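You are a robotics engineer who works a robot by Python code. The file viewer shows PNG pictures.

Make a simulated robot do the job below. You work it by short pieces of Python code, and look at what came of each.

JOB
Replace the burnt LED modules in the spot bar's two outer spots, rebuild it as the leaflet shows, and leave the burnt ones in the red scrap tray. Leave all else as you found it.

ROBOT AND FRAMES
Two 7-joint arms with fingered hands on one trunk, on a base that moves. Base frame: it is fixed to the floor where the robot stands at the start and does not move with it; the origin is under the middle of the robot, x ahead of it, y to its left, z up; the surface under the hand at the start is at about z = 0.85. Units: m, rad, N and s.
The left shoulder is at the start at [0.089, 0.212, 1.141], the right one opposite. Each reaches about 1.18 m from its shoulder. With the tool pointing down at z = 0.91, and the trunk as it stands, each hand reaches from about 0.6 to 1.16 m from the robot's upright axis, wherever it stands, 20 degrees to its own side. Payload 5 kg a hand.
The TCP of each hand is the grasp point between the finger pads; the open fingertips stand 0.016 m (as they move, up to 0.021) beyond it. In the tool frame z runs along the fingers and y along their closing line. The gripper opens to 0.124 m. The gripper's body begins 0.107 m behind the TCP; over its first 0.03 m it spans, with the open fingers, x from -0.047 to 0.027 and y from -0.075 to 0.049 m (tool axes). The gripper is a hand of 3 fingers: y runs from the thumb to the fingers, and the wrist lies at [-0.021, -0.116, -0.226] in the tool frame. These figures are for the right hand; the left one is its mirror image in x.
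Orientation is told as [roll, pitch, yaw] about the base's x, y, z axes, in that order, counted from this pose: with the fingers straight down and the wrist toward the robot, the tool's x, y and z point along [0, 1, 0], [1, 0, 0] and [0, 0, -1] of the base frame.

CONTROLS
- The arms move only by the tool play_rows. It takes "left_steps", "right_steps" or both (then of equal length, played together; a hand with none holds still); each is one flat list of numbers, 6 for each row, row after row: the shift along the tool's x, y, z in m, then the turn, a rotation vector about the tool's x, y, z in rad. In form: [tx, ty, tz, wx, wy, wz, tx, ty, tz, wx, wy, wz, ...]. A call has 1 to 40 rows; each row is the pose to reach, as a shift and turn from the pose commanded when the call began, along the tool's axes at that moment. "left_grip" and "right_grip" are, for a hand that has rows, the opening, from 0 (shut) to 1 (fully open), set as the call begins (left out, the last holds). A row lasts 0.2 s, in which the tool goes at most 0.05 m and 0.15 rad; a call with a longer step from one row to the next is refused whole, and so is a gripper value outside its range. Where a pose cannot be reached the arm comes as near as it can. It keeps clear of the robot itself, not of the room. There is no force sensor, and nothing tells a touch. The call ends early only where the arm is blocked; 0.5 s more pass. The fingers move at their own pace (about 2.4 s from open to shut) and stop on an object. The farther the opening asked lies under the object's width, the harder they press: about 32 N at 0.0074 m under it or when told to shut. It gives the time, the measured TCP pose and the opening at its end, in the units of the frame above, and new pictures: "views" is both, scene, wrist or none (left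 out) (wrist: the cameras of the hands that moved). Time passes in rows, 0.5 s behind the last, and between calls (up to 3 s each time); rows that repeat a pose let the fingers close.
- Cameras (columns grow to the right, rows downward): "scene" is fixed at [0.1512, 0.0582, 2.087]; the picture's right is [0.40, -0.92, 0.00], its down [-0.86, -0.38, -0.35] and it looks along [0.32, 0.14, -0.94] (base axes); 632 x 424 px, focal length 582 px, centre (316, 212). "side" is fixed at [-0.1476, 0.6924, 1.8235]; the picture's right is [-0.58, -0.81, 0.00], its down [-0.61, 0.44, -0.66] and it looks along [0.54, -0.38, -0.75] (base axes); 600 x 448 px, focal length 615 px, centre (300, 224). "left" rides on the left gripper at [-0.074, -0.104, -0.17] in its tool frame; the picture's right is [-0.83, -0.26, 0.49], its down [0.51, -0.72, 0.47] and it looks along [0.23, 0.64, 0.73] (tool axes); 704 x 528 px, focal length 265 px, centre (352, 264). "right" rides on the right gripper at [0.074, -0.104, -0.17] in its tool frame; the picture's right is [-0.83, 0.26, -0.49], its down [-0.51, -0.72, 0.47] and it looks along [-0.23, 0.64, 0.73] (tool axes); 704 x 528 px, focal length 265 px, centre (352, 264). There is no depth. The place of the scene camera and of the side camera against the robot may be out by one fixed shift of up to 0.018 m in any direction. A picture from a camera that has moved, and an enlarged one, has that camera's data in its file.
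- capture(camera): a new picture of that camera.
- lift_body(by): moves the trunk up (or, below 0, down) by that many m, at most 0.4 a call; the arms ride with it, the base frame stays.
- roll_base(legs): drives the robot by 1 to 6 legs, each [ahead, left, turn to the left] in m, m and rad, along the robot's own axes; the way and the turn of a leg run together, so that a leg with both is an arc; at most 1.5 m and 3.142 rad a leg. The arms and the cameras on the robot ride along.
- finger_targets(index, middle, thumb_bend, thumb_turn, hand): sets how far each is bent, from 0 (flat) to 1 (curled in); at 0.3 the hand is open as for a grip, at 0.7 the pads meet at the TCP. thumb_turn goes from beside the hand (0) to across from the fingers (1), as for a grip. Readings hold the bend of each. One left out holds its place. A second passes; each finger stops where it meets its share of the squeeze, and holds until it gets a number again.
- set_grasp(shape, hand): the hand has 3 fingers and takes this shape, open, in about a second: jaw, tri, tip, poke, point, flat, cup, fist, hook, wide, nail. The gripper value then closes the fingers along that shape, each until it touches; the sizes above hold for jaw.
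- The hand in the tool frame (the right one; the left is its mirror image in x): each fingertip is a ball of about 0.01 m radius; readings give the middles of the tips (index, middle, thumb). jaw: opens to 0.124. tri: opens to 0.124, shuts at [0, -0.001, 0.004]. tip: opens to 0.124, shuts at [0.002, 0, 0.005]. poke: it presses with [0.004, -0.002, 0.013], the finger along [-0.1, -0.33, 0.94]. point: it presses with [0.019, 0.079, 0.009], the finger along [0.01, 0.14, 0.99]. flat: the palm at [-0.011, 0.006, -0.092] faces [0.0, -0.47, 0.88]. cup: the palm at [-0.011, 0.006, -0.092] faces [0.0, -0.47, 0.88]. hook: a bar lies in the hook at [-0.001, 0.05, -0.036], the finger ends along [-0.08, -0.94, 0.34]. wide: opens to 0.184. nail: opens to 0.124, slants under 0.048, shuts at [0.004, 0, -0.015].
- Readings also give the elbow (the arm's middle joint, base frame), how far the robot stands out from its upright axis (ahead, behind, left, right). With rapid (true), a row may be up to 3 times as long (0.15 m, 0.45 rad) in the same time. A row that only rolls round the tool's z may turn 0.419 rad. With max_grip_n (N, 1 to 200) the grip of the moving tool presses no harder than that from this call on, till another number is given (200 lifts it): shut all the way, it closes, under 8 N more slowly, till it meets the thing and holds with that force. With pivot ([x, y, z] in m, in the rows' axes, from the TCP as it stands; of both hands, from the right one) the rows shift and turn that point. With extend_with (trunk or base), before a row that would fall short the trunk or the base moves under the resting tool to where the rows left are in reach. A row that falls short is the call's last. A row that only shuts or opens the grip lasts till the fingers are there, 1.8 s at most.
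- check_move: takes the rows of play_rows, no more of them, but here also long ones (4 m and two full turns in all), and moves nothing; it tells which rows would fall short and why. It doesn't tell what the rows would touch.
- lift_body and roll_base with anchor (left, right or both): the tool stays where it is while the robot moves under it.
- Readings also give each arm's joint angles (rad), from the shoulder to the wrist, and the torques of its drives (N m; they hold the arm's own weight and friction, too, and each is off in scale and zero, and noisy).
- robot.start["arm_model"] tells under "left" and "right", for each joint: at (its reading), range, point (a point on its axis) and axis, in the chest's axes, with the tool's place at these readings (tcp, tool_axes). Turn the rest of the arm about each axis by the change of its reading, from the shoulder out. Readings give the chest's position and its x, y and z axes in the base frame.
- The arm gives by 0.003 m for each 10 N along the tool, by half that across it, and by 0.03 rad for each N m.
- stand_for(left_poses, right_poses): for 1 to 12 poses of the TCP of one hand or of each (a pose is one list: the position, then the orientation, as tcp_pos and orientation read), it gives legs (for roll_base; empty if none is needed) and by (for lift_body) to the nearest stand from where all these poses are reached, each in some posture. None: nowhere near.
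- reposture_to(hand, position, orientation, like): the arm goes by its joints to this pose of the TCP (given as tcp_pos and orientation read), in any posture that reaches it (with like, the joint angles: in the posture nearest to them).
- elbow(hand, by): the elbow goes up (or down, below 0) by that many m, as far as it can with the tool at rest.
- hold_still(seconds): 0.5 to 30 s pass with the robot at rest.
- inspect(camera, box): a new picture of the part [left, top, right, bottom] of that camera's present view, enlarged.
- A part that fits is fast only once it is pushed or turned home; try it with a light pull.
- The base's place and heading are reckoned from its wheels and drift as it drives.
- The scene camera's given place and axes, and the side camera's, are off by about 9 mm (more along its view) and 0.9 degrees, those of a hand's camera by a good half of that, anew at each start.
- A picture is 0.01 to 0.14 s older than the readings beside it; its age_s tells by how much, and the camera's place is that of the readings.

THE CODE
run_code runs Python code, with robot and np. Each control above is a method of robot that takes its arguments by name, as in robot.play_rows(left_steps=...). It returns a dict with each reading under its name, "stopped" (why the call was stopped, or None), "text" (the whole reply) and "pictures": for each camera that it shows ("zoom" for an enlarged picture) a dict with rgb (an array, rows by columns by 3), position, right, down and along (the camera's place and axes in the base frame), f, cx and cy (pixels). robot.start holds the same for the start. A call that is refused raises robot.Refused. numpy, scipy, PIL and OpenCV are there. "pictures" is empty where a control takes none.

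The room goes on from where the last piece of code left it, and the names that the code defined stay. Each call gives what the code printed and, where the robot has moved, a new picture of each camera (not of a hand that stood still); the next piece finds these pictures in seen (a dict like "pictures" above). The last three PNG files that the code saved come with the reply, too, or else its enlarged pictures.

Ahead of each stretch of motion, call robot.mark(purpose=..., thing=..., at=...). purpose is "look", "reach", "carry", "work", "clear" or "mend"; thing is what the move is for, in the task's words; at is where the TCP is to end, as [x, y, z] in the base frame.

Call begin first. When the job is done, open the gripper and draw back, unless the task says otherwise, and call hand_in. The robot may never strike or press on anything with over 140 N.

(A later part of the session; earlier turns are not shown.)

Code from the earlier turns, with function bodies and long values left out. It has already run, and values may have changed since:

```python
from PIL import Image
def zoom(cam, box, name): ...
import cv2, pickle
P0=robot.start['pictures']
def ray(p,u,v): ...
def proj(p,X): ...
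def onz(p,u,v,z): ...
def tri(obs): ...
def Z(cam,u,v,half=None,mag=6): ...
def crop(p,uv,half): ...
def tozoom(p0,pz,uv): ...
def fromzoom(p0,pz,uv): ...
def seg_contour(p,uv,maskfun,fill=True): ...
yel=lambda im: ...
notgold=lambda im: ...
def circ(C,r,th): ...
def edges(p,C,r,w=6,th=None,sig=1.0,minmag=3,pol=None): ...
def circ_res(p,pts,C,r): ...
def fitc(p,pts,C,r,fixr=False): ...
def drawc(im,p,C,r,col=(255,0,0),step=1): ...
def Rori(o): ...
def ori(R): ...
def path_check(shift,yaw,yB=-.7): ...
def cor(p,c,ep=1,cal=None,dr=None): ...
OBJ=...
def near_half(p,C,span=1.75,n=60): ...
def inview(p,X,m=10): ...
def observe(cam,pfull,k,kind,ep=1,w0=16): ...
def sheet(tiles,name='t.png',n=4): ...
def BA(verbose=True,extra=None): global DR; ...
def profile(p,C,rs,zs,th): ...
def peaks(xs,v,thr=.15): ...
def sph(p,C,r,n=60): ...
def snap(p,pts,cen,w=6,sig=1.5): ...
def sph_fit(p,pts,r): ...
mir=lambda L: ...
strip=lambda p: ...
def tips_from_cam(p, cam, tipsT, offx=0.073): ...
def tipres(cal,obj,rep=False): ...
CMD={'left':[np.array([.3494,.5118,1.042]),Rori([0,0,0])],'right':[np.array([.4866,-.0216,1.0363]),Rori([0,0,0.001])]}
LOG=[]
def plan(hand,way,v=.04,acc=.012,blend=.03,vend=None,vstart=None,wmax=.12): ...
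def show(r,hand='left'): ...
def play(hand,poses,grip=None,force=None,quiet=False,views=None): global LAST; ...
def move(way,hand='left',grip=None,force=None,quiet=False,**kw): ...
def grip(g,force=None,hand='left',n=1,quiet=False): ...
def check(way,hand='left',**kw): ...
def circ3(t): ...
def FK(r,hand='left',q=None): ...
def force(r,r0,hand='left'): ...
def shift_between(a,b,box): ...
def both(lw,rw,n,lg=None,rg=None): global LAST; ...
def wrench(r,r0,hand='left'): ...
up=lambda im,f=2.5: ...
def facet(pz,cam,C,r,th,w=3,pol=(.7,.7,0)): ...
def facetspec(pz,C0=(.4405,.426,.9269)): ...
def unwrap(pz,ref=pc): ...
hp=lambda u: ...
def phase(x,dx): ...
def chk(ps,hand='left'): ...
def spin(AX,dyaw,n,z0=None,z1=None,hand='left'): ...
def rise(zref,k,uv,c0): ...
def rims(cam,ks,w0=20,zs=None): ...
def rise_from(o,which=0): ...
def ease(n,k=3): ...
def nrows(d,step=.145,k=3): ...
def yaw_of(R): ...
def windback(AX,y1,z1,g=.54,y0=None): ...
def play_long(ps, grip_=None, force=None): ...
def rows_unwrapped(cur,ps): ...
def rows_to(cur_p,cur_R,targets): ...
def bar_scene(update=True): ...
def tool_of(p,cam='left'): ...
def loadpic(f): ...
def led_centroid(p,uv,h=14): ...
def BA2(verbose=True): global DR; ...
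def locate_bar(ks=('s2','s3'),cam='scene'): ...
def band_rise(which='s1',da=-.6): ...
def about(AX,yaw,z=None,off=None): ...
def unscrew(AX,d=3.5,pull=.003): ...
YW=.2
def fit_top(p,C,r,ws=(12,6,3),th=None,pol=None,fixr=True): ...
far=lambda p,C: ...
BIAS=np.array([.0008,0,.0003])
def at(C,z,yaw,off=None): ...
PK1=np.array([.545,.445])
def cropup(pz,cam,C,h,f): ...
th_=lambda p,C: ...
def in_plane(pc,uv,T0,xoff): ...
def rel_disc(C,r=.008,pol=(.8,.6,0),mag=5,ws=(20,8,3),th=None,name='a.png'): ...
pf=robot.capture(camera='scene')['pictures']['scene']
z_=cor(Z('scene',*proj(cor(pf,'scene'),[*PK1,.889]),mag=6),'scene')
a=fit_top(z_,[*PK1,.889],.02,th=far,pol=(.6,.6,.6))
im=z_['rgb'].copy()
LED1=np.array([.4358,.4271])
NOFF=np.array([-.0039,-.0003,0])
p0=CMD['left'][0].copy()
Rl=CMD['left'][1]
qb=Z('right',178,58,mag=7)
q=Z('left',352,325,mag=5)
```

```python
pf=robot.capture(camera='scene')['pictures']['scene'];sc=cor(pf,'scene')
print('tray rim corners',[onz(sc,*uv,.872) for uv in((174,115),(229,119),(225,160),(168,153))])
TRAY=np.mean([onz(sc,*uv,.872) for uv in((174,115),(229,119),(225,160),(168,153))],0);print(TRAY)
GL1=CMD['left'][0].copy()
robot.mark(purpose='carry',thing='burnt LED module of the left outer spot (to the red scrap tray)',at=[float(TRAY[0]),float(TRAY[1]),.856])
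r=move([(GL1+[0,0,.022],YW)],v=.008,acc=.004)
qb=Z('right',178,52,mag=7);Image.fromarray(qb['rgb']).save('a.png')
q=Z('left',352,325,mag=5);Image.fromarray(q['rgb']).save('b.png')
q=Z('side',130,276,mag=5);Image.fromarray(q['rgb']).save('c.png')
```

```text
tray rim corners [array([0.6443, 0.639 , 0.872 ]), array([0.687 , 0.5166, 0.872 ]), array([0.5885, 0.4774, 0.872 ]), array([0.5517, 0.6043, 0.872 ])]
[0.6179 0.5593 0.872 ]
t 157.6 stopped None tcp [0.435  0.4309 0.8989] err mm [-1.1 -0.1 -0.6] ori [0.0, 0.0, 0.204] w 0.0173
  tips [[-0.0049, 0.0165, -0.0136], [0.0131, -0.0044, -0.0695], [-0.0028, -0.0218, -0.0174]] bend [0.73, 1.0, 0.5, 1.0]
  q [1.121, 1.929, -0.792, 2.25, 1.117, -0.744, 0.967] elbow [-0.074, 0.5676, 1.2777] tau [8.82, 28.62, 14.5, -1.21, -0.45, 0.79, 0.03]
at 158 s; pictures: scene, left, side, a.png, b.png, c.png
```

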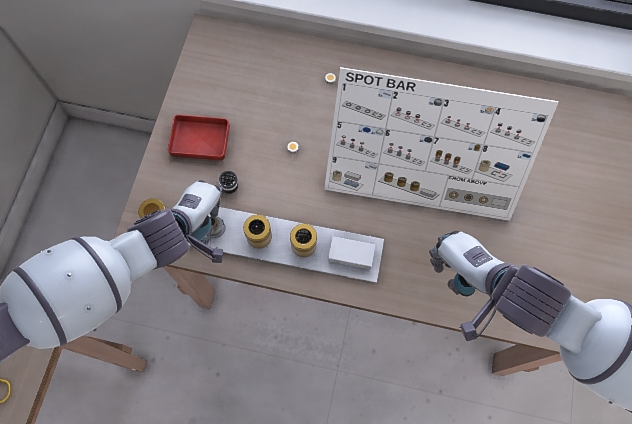

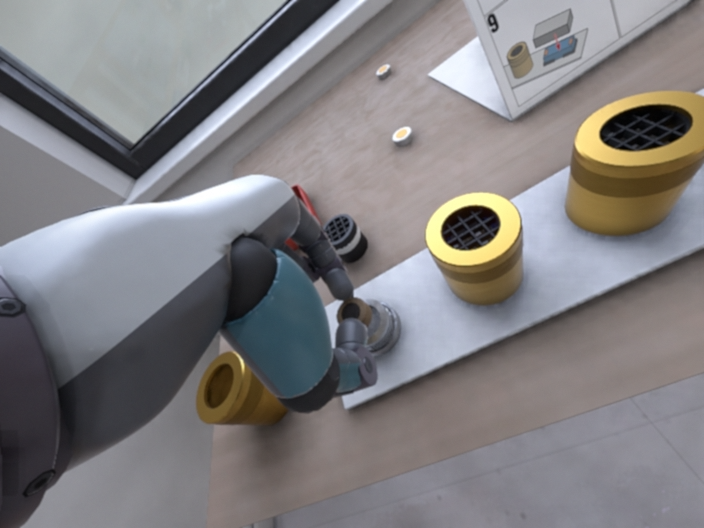

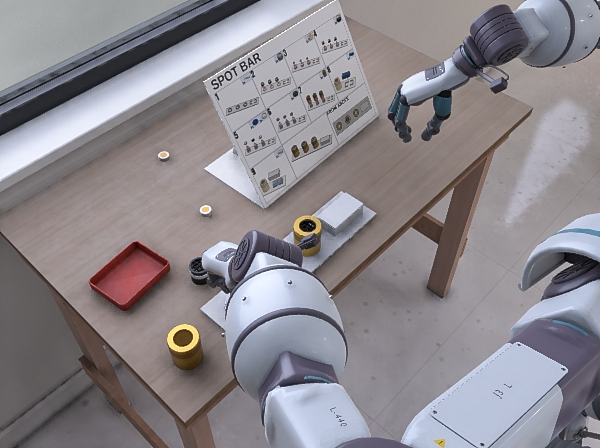

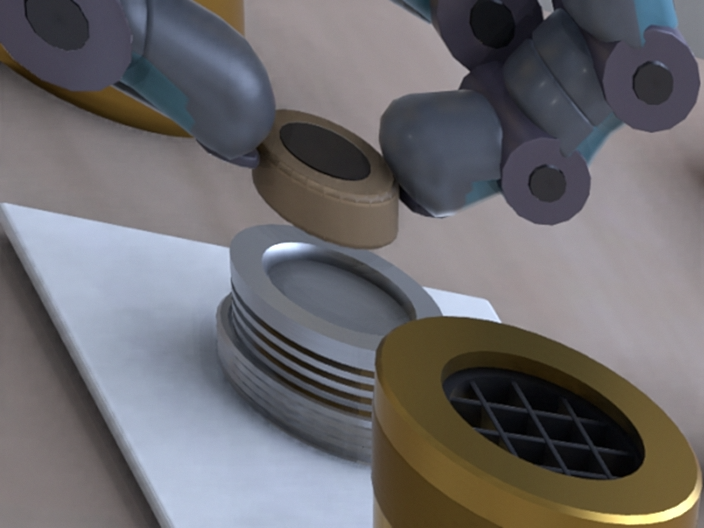

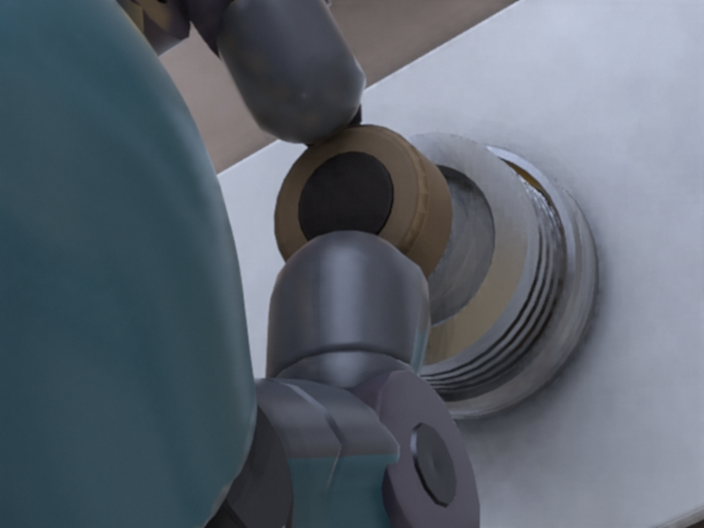

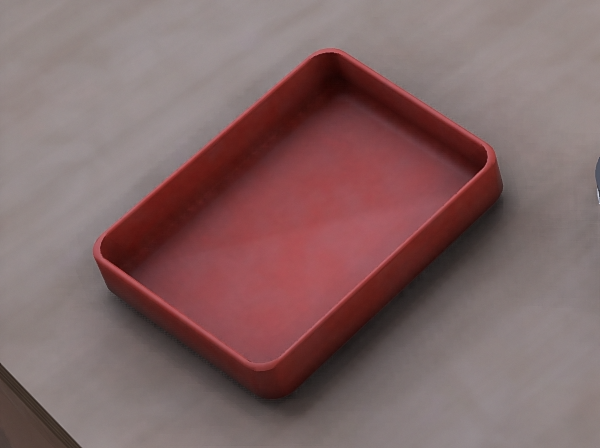

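```python
sd=cor(q,'side');zt=cor(Z('scene',199,137,mag=6),'scene');Image.fromarray(zt['rgb']).save('c.png')
for z in(.872,.877):
    cs=[onz(sd,*uv,z) for uv in((329,51),(494,154),(268,368),(97,252))];print(z,np.mean(cs,0),cs)
cs2=[onz(sc,*uv,.877) for uv in((174,115),(229,119),(225,160),(168,153))];print(np.mean(cs2,0))
```

```text
0.872 [0.6206 0.5592 0.872 ] [array([0.6839, 0.516 , 0.872 ]), array([0.5977, 0.4859, 0.872 ]), array([0.5567, 0.602 , 0.872 ]), array([0.6442, 0.633 , 0.872 ])]
0.877 [0.6166 0.56   0.877 ] [array([0.6796, 0.517 , 0.877 ]), array([0.5938, 0.487 , 0.877 ]), array([0.5531, 0.6026, 0.877 ]), array([0.6401, 0.6334, 0.877 ])]
[0.6159 0.5573 0.877 ]
at 158 s; pictures: c.png
```

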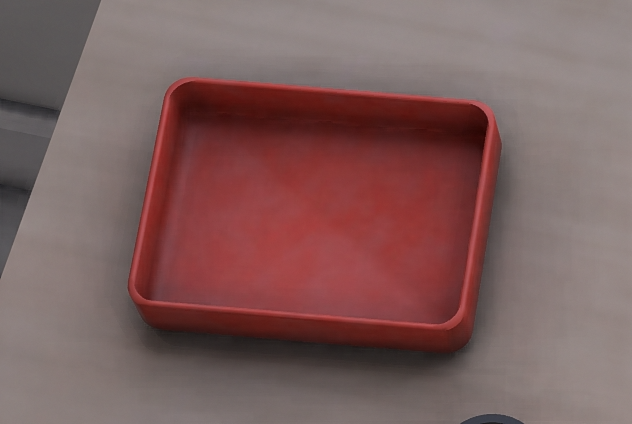

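```python
TRAY=np.array([.6175,.559]);YT=-1.232;uS=np.array([.943,.333]);uL=np.array([.333,-.943])
T1=TRAY+.016*uS+.005*uL
p0=CMD['left'][0].copy()
way=[(np.r_[p0[:2],.928],YW,.02),(at(T1,.92,YT,NOFF),YT,.025),(at(T1,.8565,YT,NOFF),YT)]
print(check(way))
r=move(way,v=.035,acc=.009,vend=(.005,.008),wmax=.13)
q=Z('left',352,335,mag=3);Image.fromarray(q['rgb']).save('b.png')
q=Z('right',265,45,mag=6);Image.fromarray(q['rgb']).save('a.png')
```

```text
every row is in reach
t 162.0 stopped None tcp [0.6385 0.5623 0.856 ] err mm [-0.3  1.7 -0.8] ori [0.003, -0.001, -1.226] w 0.0171
  tips [[-0.0049, 0.0165, -0.0136], [0.0131, -0.0044, -0.0695], [-0.0028, -0.0218, -0.0174]] bend [0.73, 1.0, 0.5, 1.0]
  q [1.567, 1.04, -0.593, 0.922, 1.712, -1.682, -1.438] elbow [0.2085, 0.5145, 1.0228] tau [31.35, 20.89, 11.65, 8.58, 1.14, -0.04, 0.0]
at 162 s; pictures: scene, left, side, b.png, a.png
```

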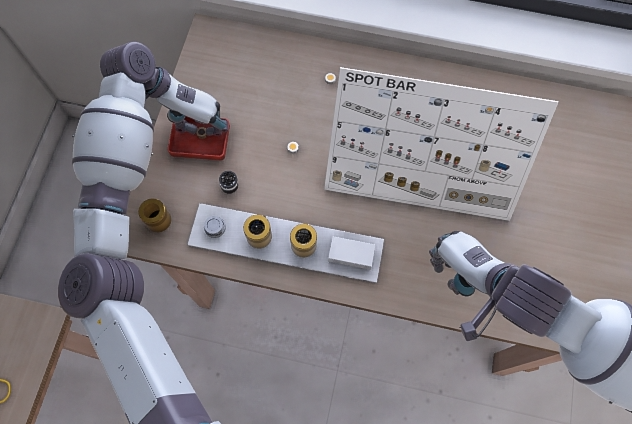

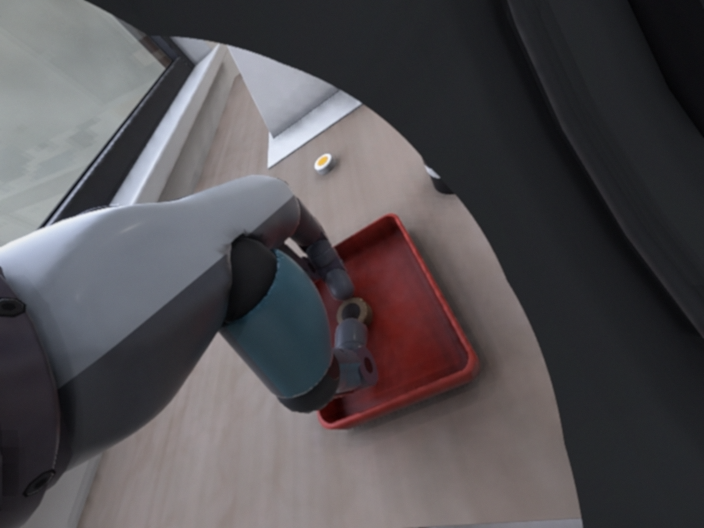

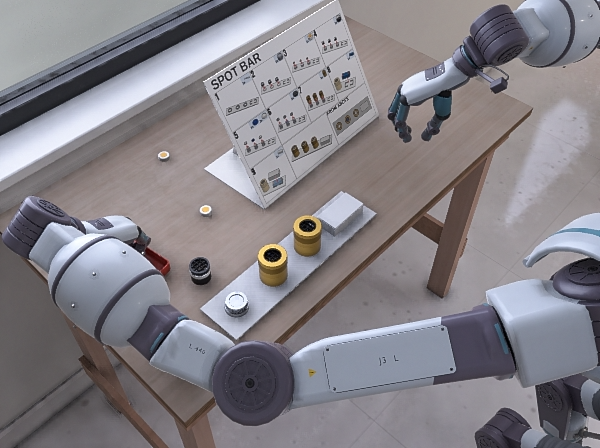

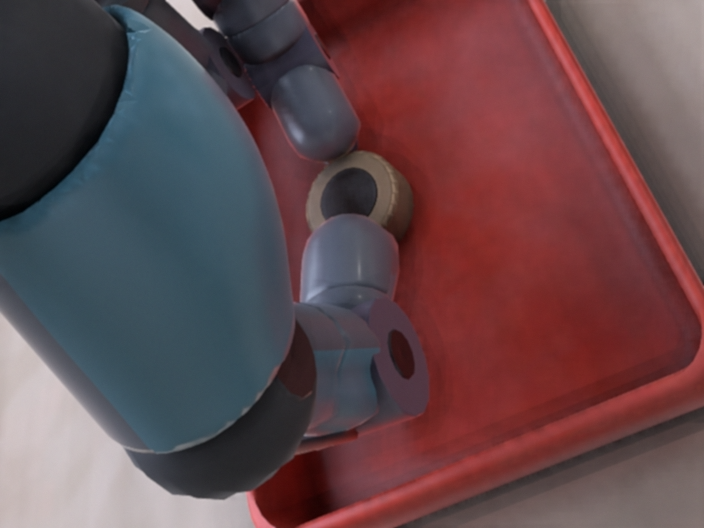

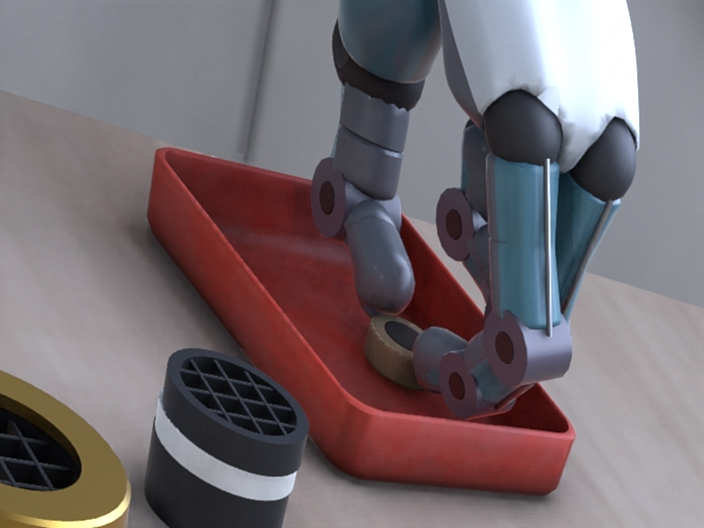

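```python
robot.mark(purpose='clear',thing='burnt LED module in the red scrap tray',at=[float(CMD['left'][0][0]),float(CMD['left'][0][1]),.92])
r=grip(.215,n=2)
# the empty recess, while the arm is away from it
SS={}
for cam in('scene','side'):
    pf=robot.capture(camera=cam)['pictures'][cam];z_=cor(Z(cam,*proj(cor(pf,cam),[.436,.4265,.883]),mag=6),cam);SS[cam]=z_
Image.fromarray(np.hstack([cropup(SS[c]|{k:P0[c][k] for k in('position','right','down','along')},c,np.array([.436,.4265,.878]),100,3) for c in SS])).save('c.png')
LA=OBJ['ledA'][:2]
robot.mark(purpose='reach',thing='new LED module (the nearer one)',at=at(LA,.867,YW).tolist())
p0=CMD['left'][0].copy()
way=[(np.r_[p0[:2],.925],YT,.015),(at(LA,.925,YW),YW)]
r=move(way,v=.04,vstart=(.012,.02),wmax=.14,quiet=True)
r=robot.set_grasp(shape='jaw',hand='left');show(r)
q=Z('scene',199,137,mag=6);Image.fromarray(q['rgb']).save('b.png')
C=rel_disc(OBJ['ledA'],pol=(0,0,1))
```

```text
t 163.1 stopped None tcp [0.6385 0.5623 0.8561] err mm [-0.3  1.7 -0.7] ori [0.002, -0.002, -1.235] w 0.0269
  tips [[-0.0039, 0.0242, -0.0145], [0.0137, -0.0049, -0.0576], [-0.0026, -0.025, -0.0172]] bend [0.71, 0.94, 0.5, 1.0]
  q [1.571, 1.038, -0.595, 0.916, 1.712, -1.688, -1.447] elbow [0.2113, 0.5162, 1.0239] tau [30.83, 20.7, 11.55, 8.62, 1.19, 0.0, 0.01]
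t 167.9 stopped None tcp [0.6867 0.3486 0.9253] err mm [-1.2  0.2  0. ] ori [-0.002, 0.004, 0.204] w 0.1144
  tips [[-0.0081, 0.0694, 0.0037], [0.0155, 0.0675, 0.0056], [-0.0009, -0.0712, 0.0032]] bend [0.31, 0.33, 0.34, 0.98]
  q [1.499, 1.087, -0.684, 1.778, 0.923, -1.405, 0.689] elbow [0.1876, 0.5255, 1.0122] tau [29.62, 17.17, 16.53, 5.74, -0.6, 1.14, 0.03]
seen at [0.6867 0.3522 0.862 ] fit 0.24 reading-cmd mm [-0.2868 -0.4138  0.5773]
at 169 s; pictures: scene, left, side, c.png, b.png, a.png
```

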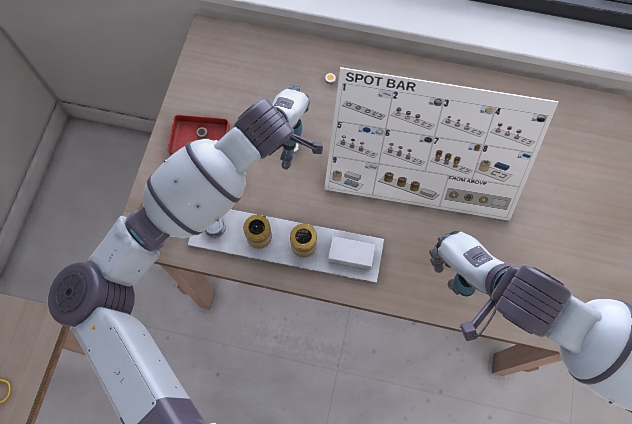

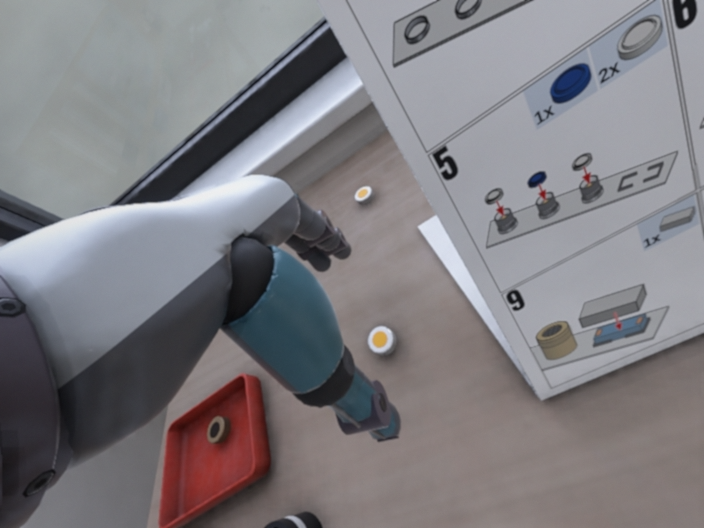

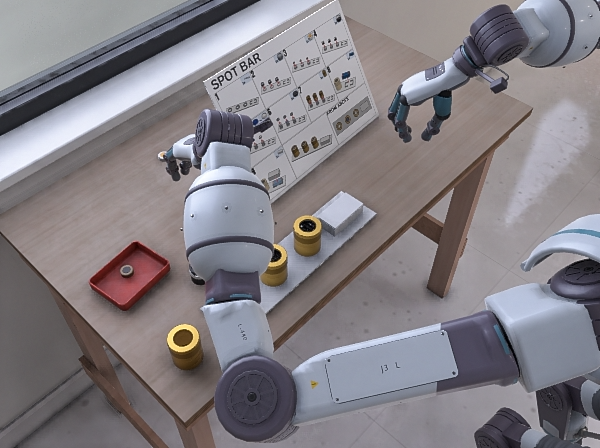

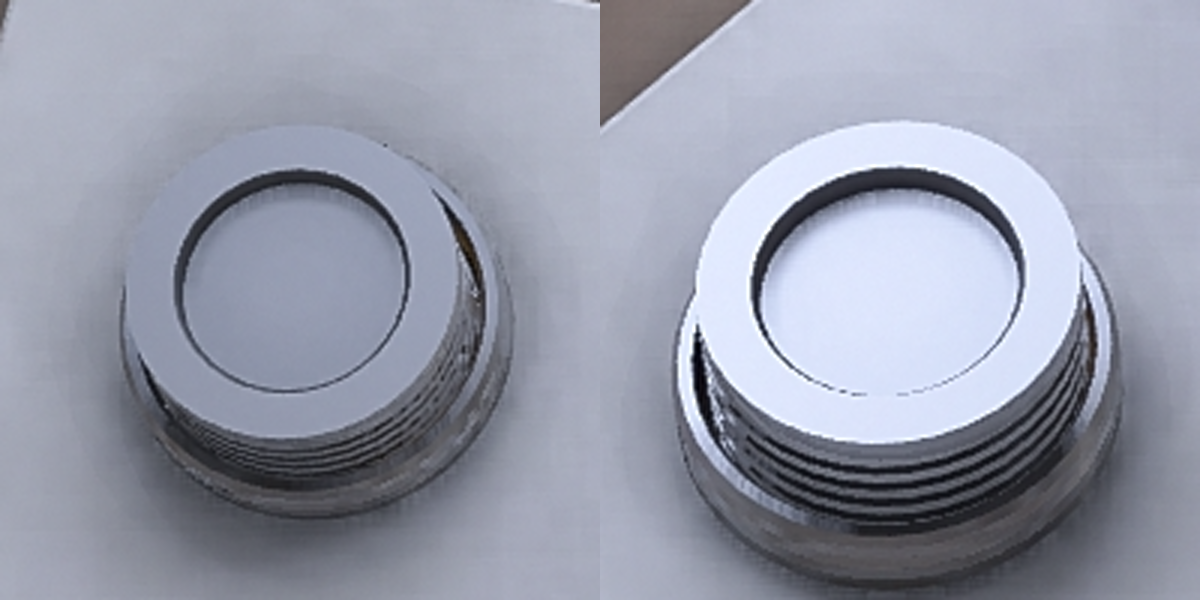

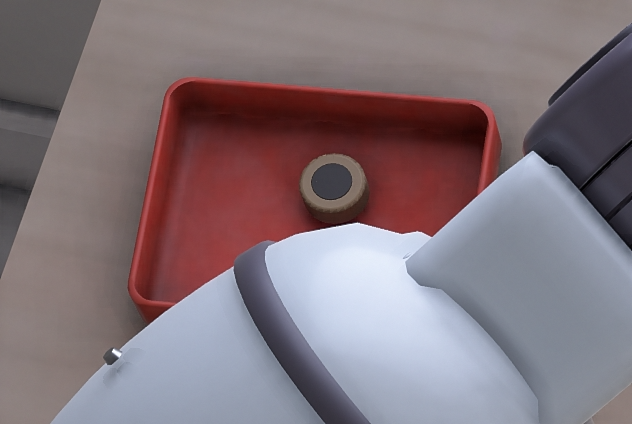

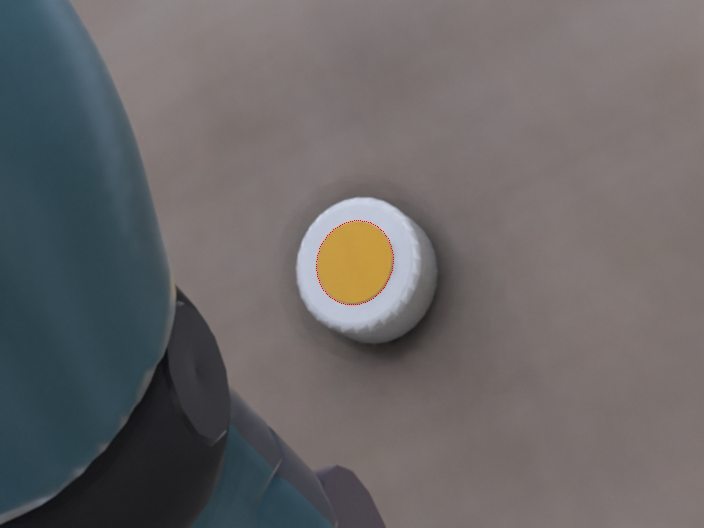

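```python
def recess(SSd,C0):
    ob=[]
    for cam,z_ in SSd.items():
        a=fit_top(z_,C0,.0143,ws=(8,4,2),th=lambda p,C:near_half(p,C,1.9)+np.pi,pol=(.6,.6,.6),fixr=False);print(cam,a[:3]);ob.append((z_,*proj(z_,a[0])))
    print(tri(ob));return tri(ob)[0]
REC1=recess(SS,[.436,.4265,.883])
LOFF=np.array([.0037,.001,0]);LA=C[:2].copy()
r=move([(at(LA,.8668,YW,LOFF),YW)],v=.014,acc=.006,vend=(.004,.008),grip=.33)
r=grip(0,force=5);print(circ3(r['left_fingertips']))
q=Z('left',355,325,mag=5);Image.fromarray(q['rgb']).save('b.png')
q=Z('right',324,125,mag=7);Image.fromarray(q['rgb']).save('a.png')
```

```text
scene (array([0.4363, 0.427 , 0.883 ]), np.float64(0.014215083513992638), np.float64(0.012812556853280073))
side (array([0.4356, 0.4279, 0.883 ]), np.float64(0.014217711506228593), np.float64(0.006574867776231927))
(array([0.4366, 0.4274, 0.8815]), [array([0. , 0.1]), array([-0.1, -0.1])])
t 172.8 stopped None tcp [0.6866 0.3489 0.8669] err mm [-0.6  0.6 -0.2] ori [-0.003, 0.004, 0.204] w 0.0415
  tips [[-0.0085, 0.0305, 0.0055], [0.0144, 0.0313, 0.0052], [0.0, -0.0311, 0.0042]] bend [0.57, 0.56, 0.57, 1.0]
  q [1.421, 1.094, -0.714, 1.775, 0.878, -1.309, 0.719] elbow [0.1748, 0.5256, 0.9976] tau [28.47, 19.31, 16.96, 6.35, -0.59, 1.0, 0.04]
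t 174.5 stopped None tcp [0.6865 0.3489 0.8673] err mm [-0.7  0.6  0.2] ori [-0.003, 0.002, 0.204] w 0.0149
  tips [[-0.0092, 0.0161, 0.0049], [0.0155, 0.0191, 0.0043], [-0.0003, -0.0183, 0.0046]] bend [0.66, 0.64, 0.65, 1.0]
  q [1.421, 1.094, -0.714, 1.775, 0.878, -1.309, 0.719] elbow [0.1748, 0.5256, 0.9976] tau [28.33, 18.85, 16.44, 6.3, -0.54, 0.88, -0.02]
(array([0.0051, 0.0015]), np.float64(0.02047922307943953))
at 174 s; pictures: scene, left, side, b.png, a.png
```

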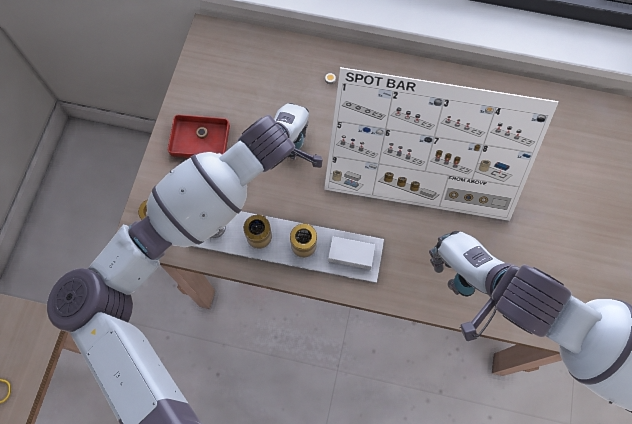

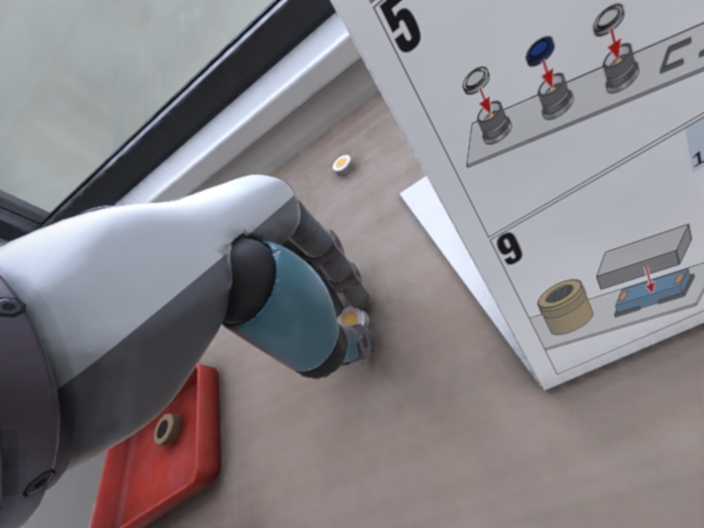

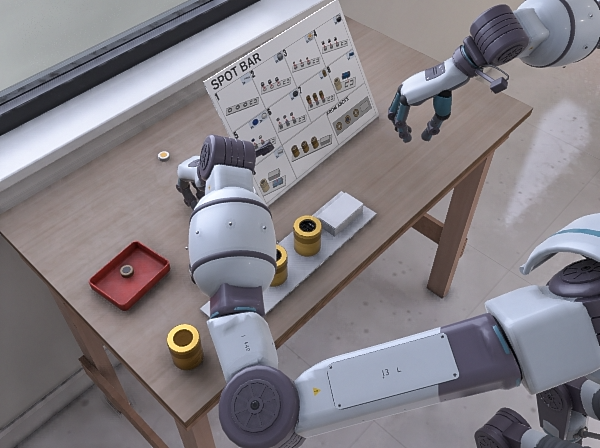

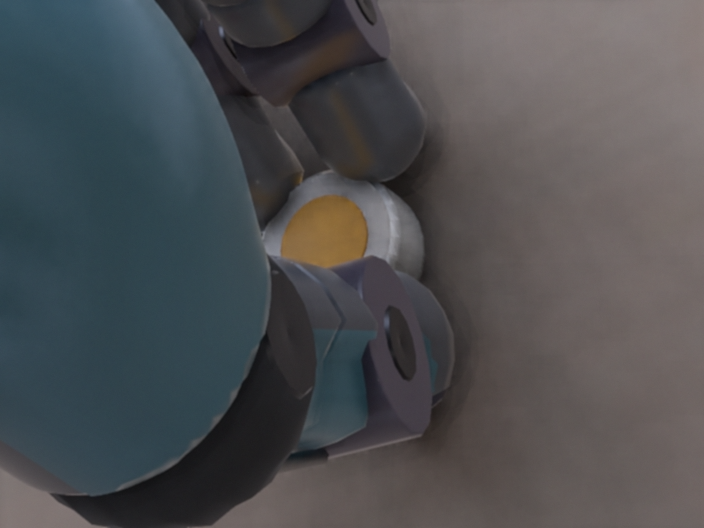

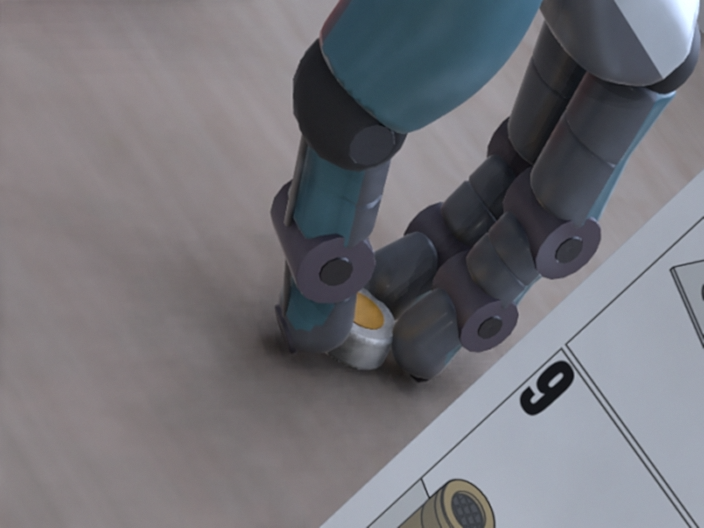

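```python
qA=q0=Z('left',355,325,mag=5)
GA=CMD['left'][0].copy()
robot.mark(purpose='carry',thing='new LED module (into the left outer spot)',at=at(REC1,.896,YW,LOFF).tolist())
r=move([(GA+[0,0,.02],YW)],v=.008,acc=.004);print(circ3(r['left_fingertips']))
qB=Z('left',355,325,mag=5);Image.fromarray(np.hstack([qA['rgb'],qB['rgb']])).save('b.png')
print('in-hand shift px',shift_between(qA,qB,(285,185,420,255)))
q=Z('right',324,115,mag=7);Image.fromarray(q['rgb']).save('a.png')
```

```text
t 175.5 stopped None tcp [0.6869 0.3471 0.8866] err mm [-0.3 -1.2 -0.5] ori [-0.003, 0.002, 0.204] w 0.0142
  tips [[-0.0092, 0.0161, 0.0049], [0.0155, 0.0191, 0.0043], [-0.0003, -0.0183, 0.0046]] bend [0.66, 0.64, 0.65, 1.0]
  q [1.445, 1.093, -0.702, 1.78, 0.894, -1.342, 0.71] elbow [0.1769, 0.529, 1.0031] tau [28.78, 17.95, 16.42, 5.75, -0.5, 0.94, -0.01]
(array([0.0051, 0.0015]), np.float64(0.02047922307943953))
in-hand shift px (array([2.3954, 1.5993]), 0.7614394634922511)
at 176 s; pictures: scene, left, side, b.png, a.png
```

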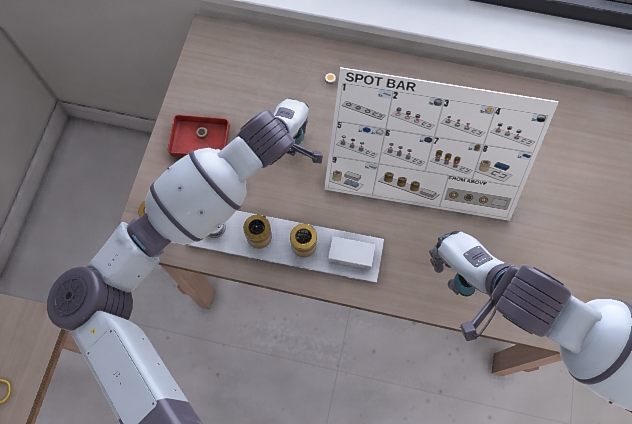

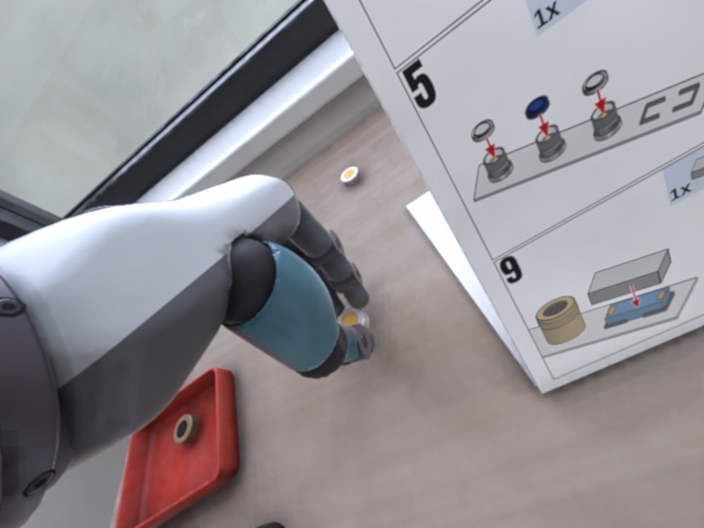

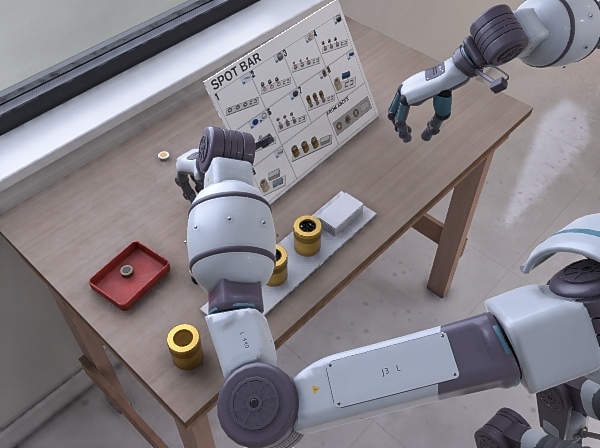

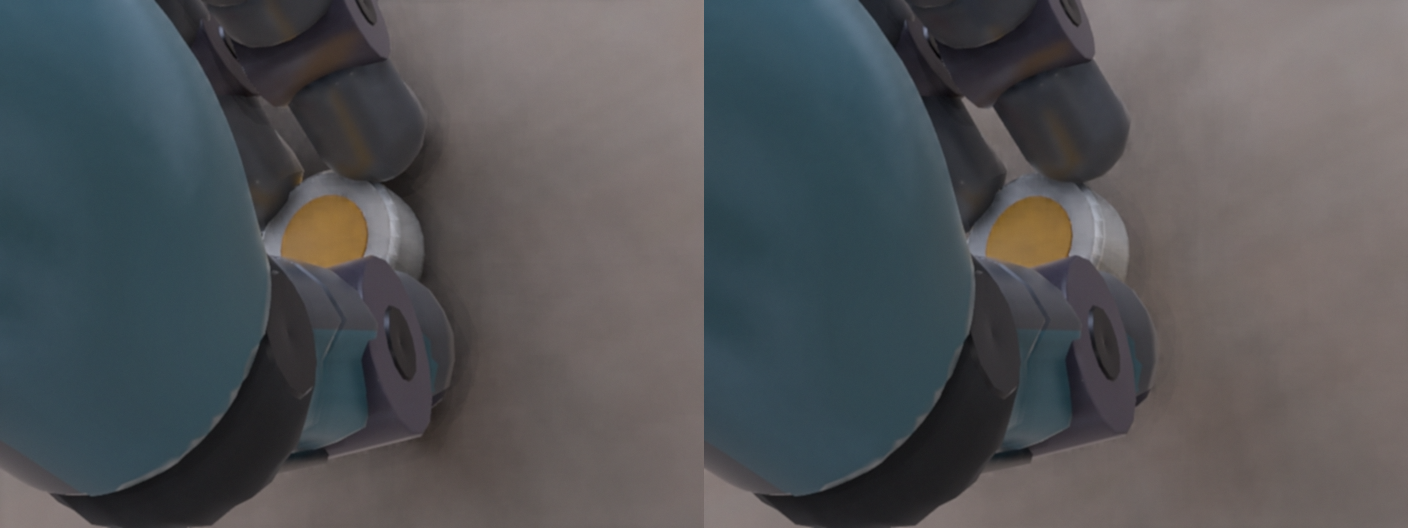

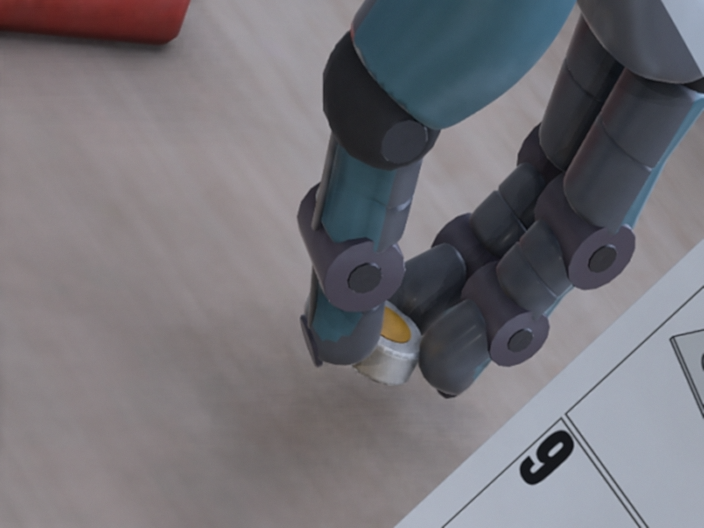

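```python
def in_hand(pz,zt,r=.008,pol=(0,0,1),th=None,c0=(.0037,.001),ws=(14,6,3),name=None):
    t,R=tool_of(pz);pc=cor(pz,'left');C=t+R@[c0[0],c0[1],zt]
    a=fit_top(pc,C,r,ws=ws,pol=pol,th=th);o=R.T@(a[0]-t)
    if name:
        im=pz['rgb'].copy();drawc(im,pc,a[0],r)
        for u in a[3]: cv2.circle(im,(int(u[0]),int(u[1])),1,(0,255,0),-1)
        Image.fromarray(im).save(name)
    print('in hand',o,'fit',round(a[2],2),len(a[3]));return o
thv=lambda p,C:YW+np.linspace(-1.7,1.3,40)
oL=in_hand(qB,.0048,th=thv,name='c.png');in_hand(qA,.0048,th=thv)
LO=np.array([oL[0],oL[1],0]);p0=CMD['left'][0].copy()
way=[(np.r_[p0[:2],.93],YW,.025),(at(REC1,.93,YW,LO),YW,.02),(at(REC1,.905,YW,LO),YW)]
r=move(way,v=.035,acc=.008,vend=(.006,.006))
qC=Z('left',362,330,mag=6);Image.fromarray(qC['rgb']).save('b.png')
in_hand(qC,.0048,th=thv)
q=Z('right',178,55,mag=7);Image.fromarray(q['rgb']).save('a.png')
```

```text
in hand [ 0.004  -0.0003  0.0048] fit 0.23 40
in hand [0.0041 0.     0.0048] fit 0.02 40
t 178.8 stopped None tcp [0.437  0.4239 0.9046] err mm [-1.5  0.3 -0.7] ori [-0.003, 0.004, 0.204] w 0.0144
  tips [[-0.0092, 0.0161, 0.0049], [0.0161, 0.0183, 0.0048], [-0.0003, -0.0183, 0.0046]] bend [0.66, 0.64, 0.65, 1.0]
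  q [1.216, 1.892, -0.831, 2.255, 1.141, -0.812, 0.932] elbow [-0.0777, 0.5743, 1.2543] tau [8.47, 27.34, 14.96, -1.04, -0.56, 0.93, 0.05]
in hand [ 0.004  -0.0004  0.0048] fit 0.23 40
at 179 s; pictures: scene, left, side, c.png, b.png, a.png
```

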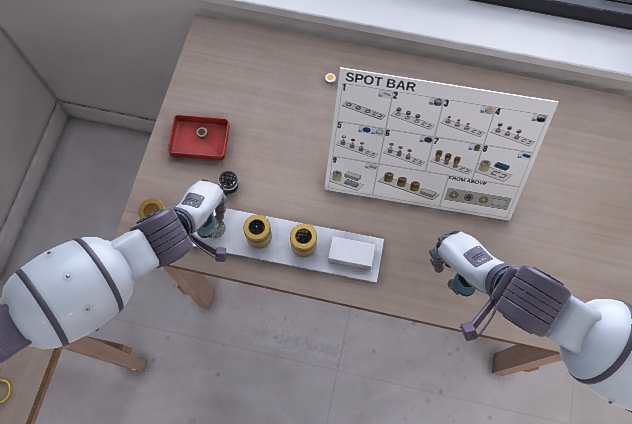

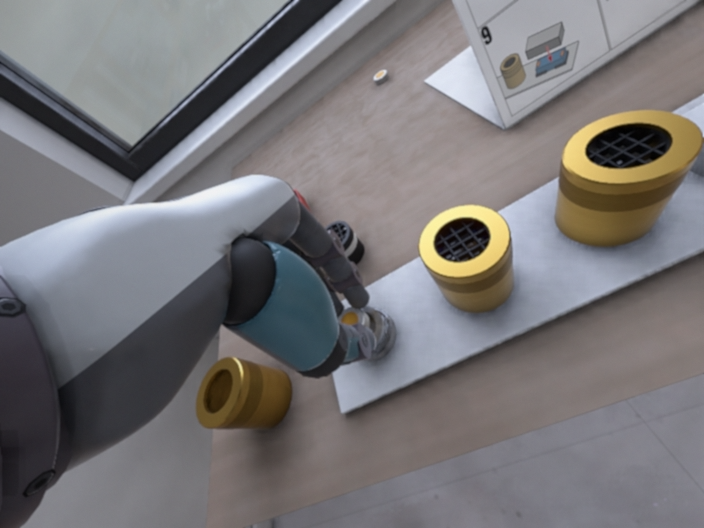

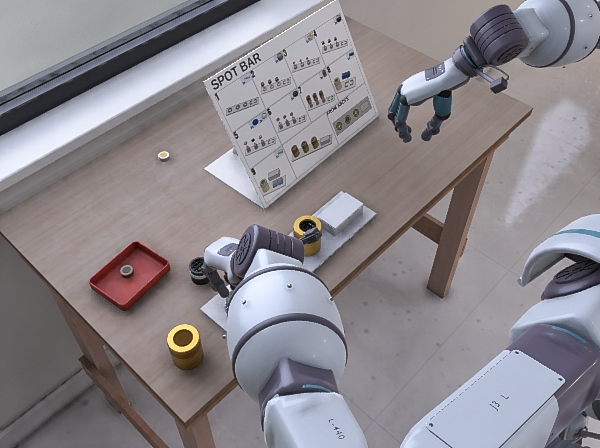

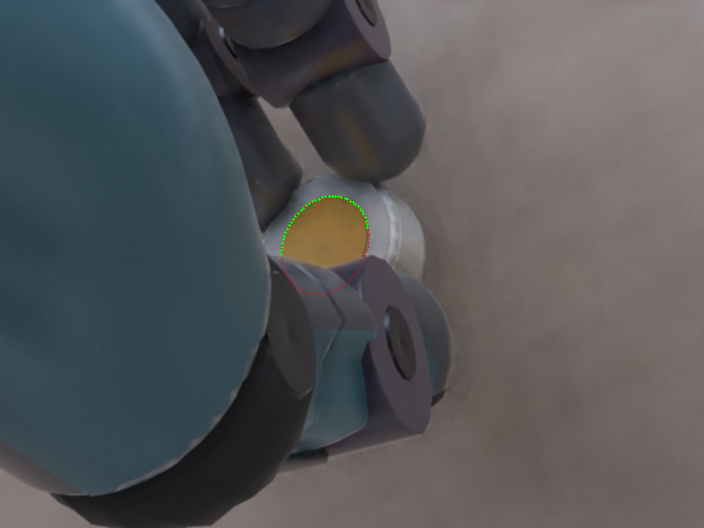

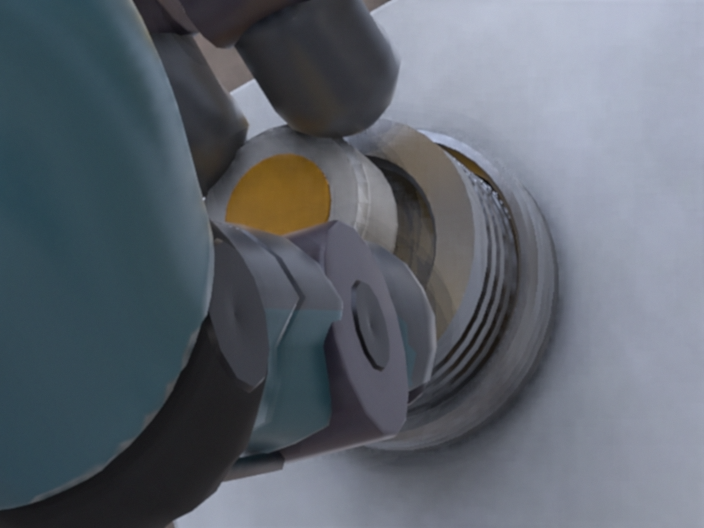

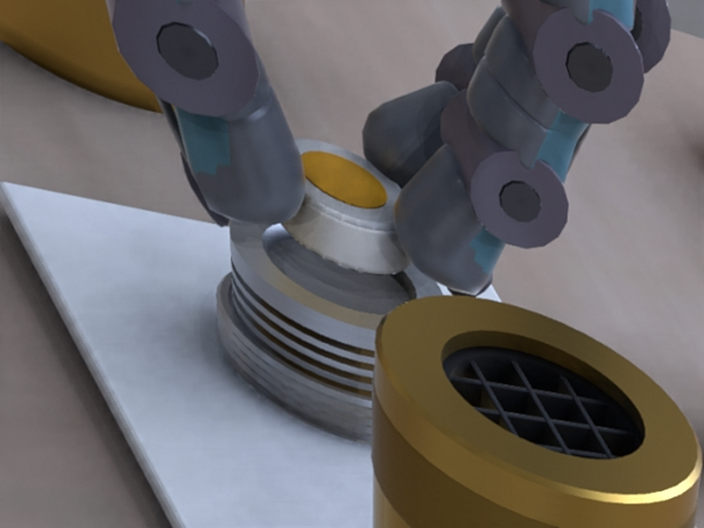

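```python
def pin(cam,pz,Cknown,r,th,pol,ws=(14,6,3),im=None):
    """shift the camera so that a known circle lands where it is seen; returns the corrected camera"""
    pc=cor(pz,cam);a=fit_top(pc,Cknown,r,ws=ws,th=th,pol=pol);d=np.array(Cknown)-a[0]
    if im is not None:
        for u in a[3]: cv2.circle(im,(int(u[0]),int(u[1])),1,(0,255,0),-1)
        drawc(im,pc,a[0],r)
    pc['position']=pc['position']+d;print(cam,'pin shift mm',d*1e3,'fit',round(a[2],2),len(a[3]));return pc
def two_view(items,C0):
    obs=[]
    for pc,r,th,pol,im in items:
        a=fit_top(pc,C0,r,ws=(14,6,3),th=th,pol=pol);obs.append((pc,*proj(pc,a[0])))
        if im is not None:
            for u in a[3]: cv2.circle(im,(int(u[0]),int(u[1])),1,(0,0,255),-1)
        print('  at assumed z',a[0],round(a[2],2))
    return tri(obs)
imL=qC['rgb'].copy();imR=q['rgb'].copy()
cl=pin('left',qC,REC1,.02,lambda p,C:np.linspace(-2.3,-1.0,40),None,ws=(8,4,2),im=imL)
cl2=pin('left',qC,REC1,.0142,lambda p,C:np.linspace(-1.7,-.1,40),None,ws=(8,4,2),im=imL)
cr=pin('right',q,REC1,.0142,lambda p,C:np.linspace(2.3,4.9,50),None,ws=(12,5,2),im=imR)
C0=np.r_[REC1[:2],.9]
for c_ in(cl,cl2): print(two_view([(c_,.008,thv,(0,0,1),imL),(cr,.008,None,(0,0,1),imR)],C0),REC1)
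Image.fromarray(imL).save('a.png');Image.fromarray(imR).save('b.png')
```

```text
left pin shift mm [-0.0937 -0.3986  0.    ] fit 0.76 37
left pin shift mm [ 0.7768 -0.8059  0.    ] fit 0.24 40
right pin shift mm [0.8677 1.9662 0.    ] fit 0.13 50
  at assumed z [0.4358 0.4284 0.9   ] 0.24
  at assumed z [0.437  0.4265 0.9   ] 1.05
(array([0.437 , 0.4294, 0.8983]), [array([-1.2, -2.5]), array([-1.7,  0.5])]) [0.4366 0.4274 0.8815]
  at assumed z [0.4367 0.4279 0.9   ] 0.25
  at assumed z [0.437  0.4265 0.9   ] 1.05
(array([0.4372, 0.4285, 0.8989]), [array([-0.1, -0.1]), array([-0.1,  0. ])]) [0.4366 0.4274 0.8815]
at 179 s; pictures: a.png, b.png
```

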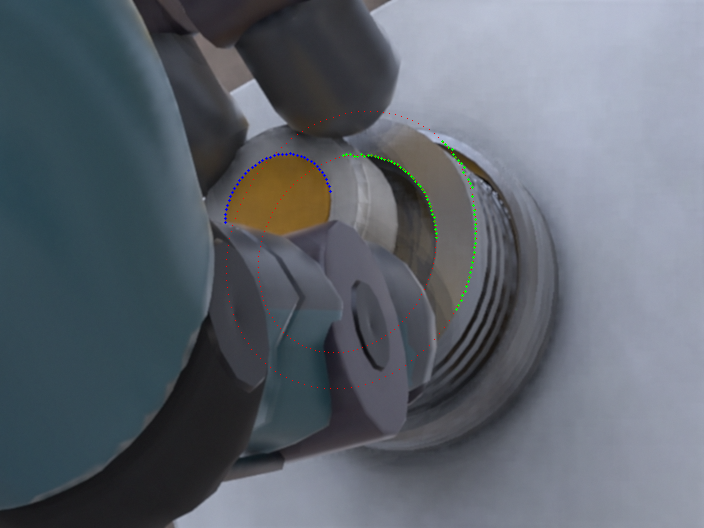

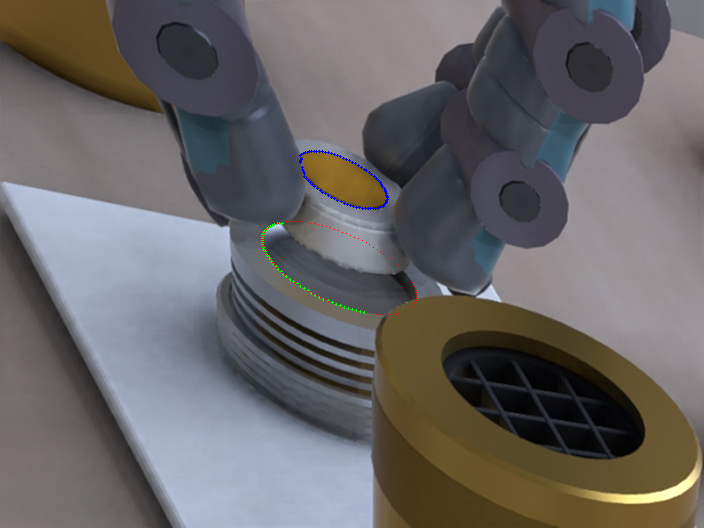

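```python
p0=CMD['left'][0].copy();R_h=LOG[-1][3]
r=move([(p0+[-.0005,-.001,-.003],YW,.001),(p0+[-.0005,-.001,-.0095],YW)],v=.003,acc=.002)
print('force',force(r,R_h))
qC=Z('left',362,330,mag=6);Image.fromarray(qC['rgb']).save('b.png');in_hand(qC,.0055,th=thv)
q=Z('right',178,55,mag=7);Image.fromarray(q['rgb']).save('a.png')
cr=cor(q,'right');a=fit_top(cr,[REC1[0]-.0009,REC1[1]-.002,.89],.008,pol=(0,0,1));print(a[:3])
```

```text
t 180.2 stopped None tcp [0.4361 0.4223 0.9013] err mm [-1.9 -0.3  5.5] ori [-0.002, 0.0, 0.201] w 0.0018
  tips [[-0.0089, 0.0089, 0.0032], [0.0161, 0.0152, 0.0065], [-0.0001, -0.0096, 0.0038]] bend [0.7, 0.66, 0.71, 1.0]
  q [1.234, 1.881, -0.853, 2.257, 1.124, -0.815, 0.941] elbow [-0.0763, 0.5763, 1.2499] tau [3.57, 23.96, 9.67, -0.44, -0.09, -0.22, -0.13]
force [  0.0915   0.463  -11.4741]
in hand [0.0062 0.002  0.0055] fit 0.84 12
(array([0.4357, 0.4267, 0.89  ]), 0.008, np.float64(0.5297452055179338))
at 180 s; pictures: scene, left, side, b.png, a.png
```

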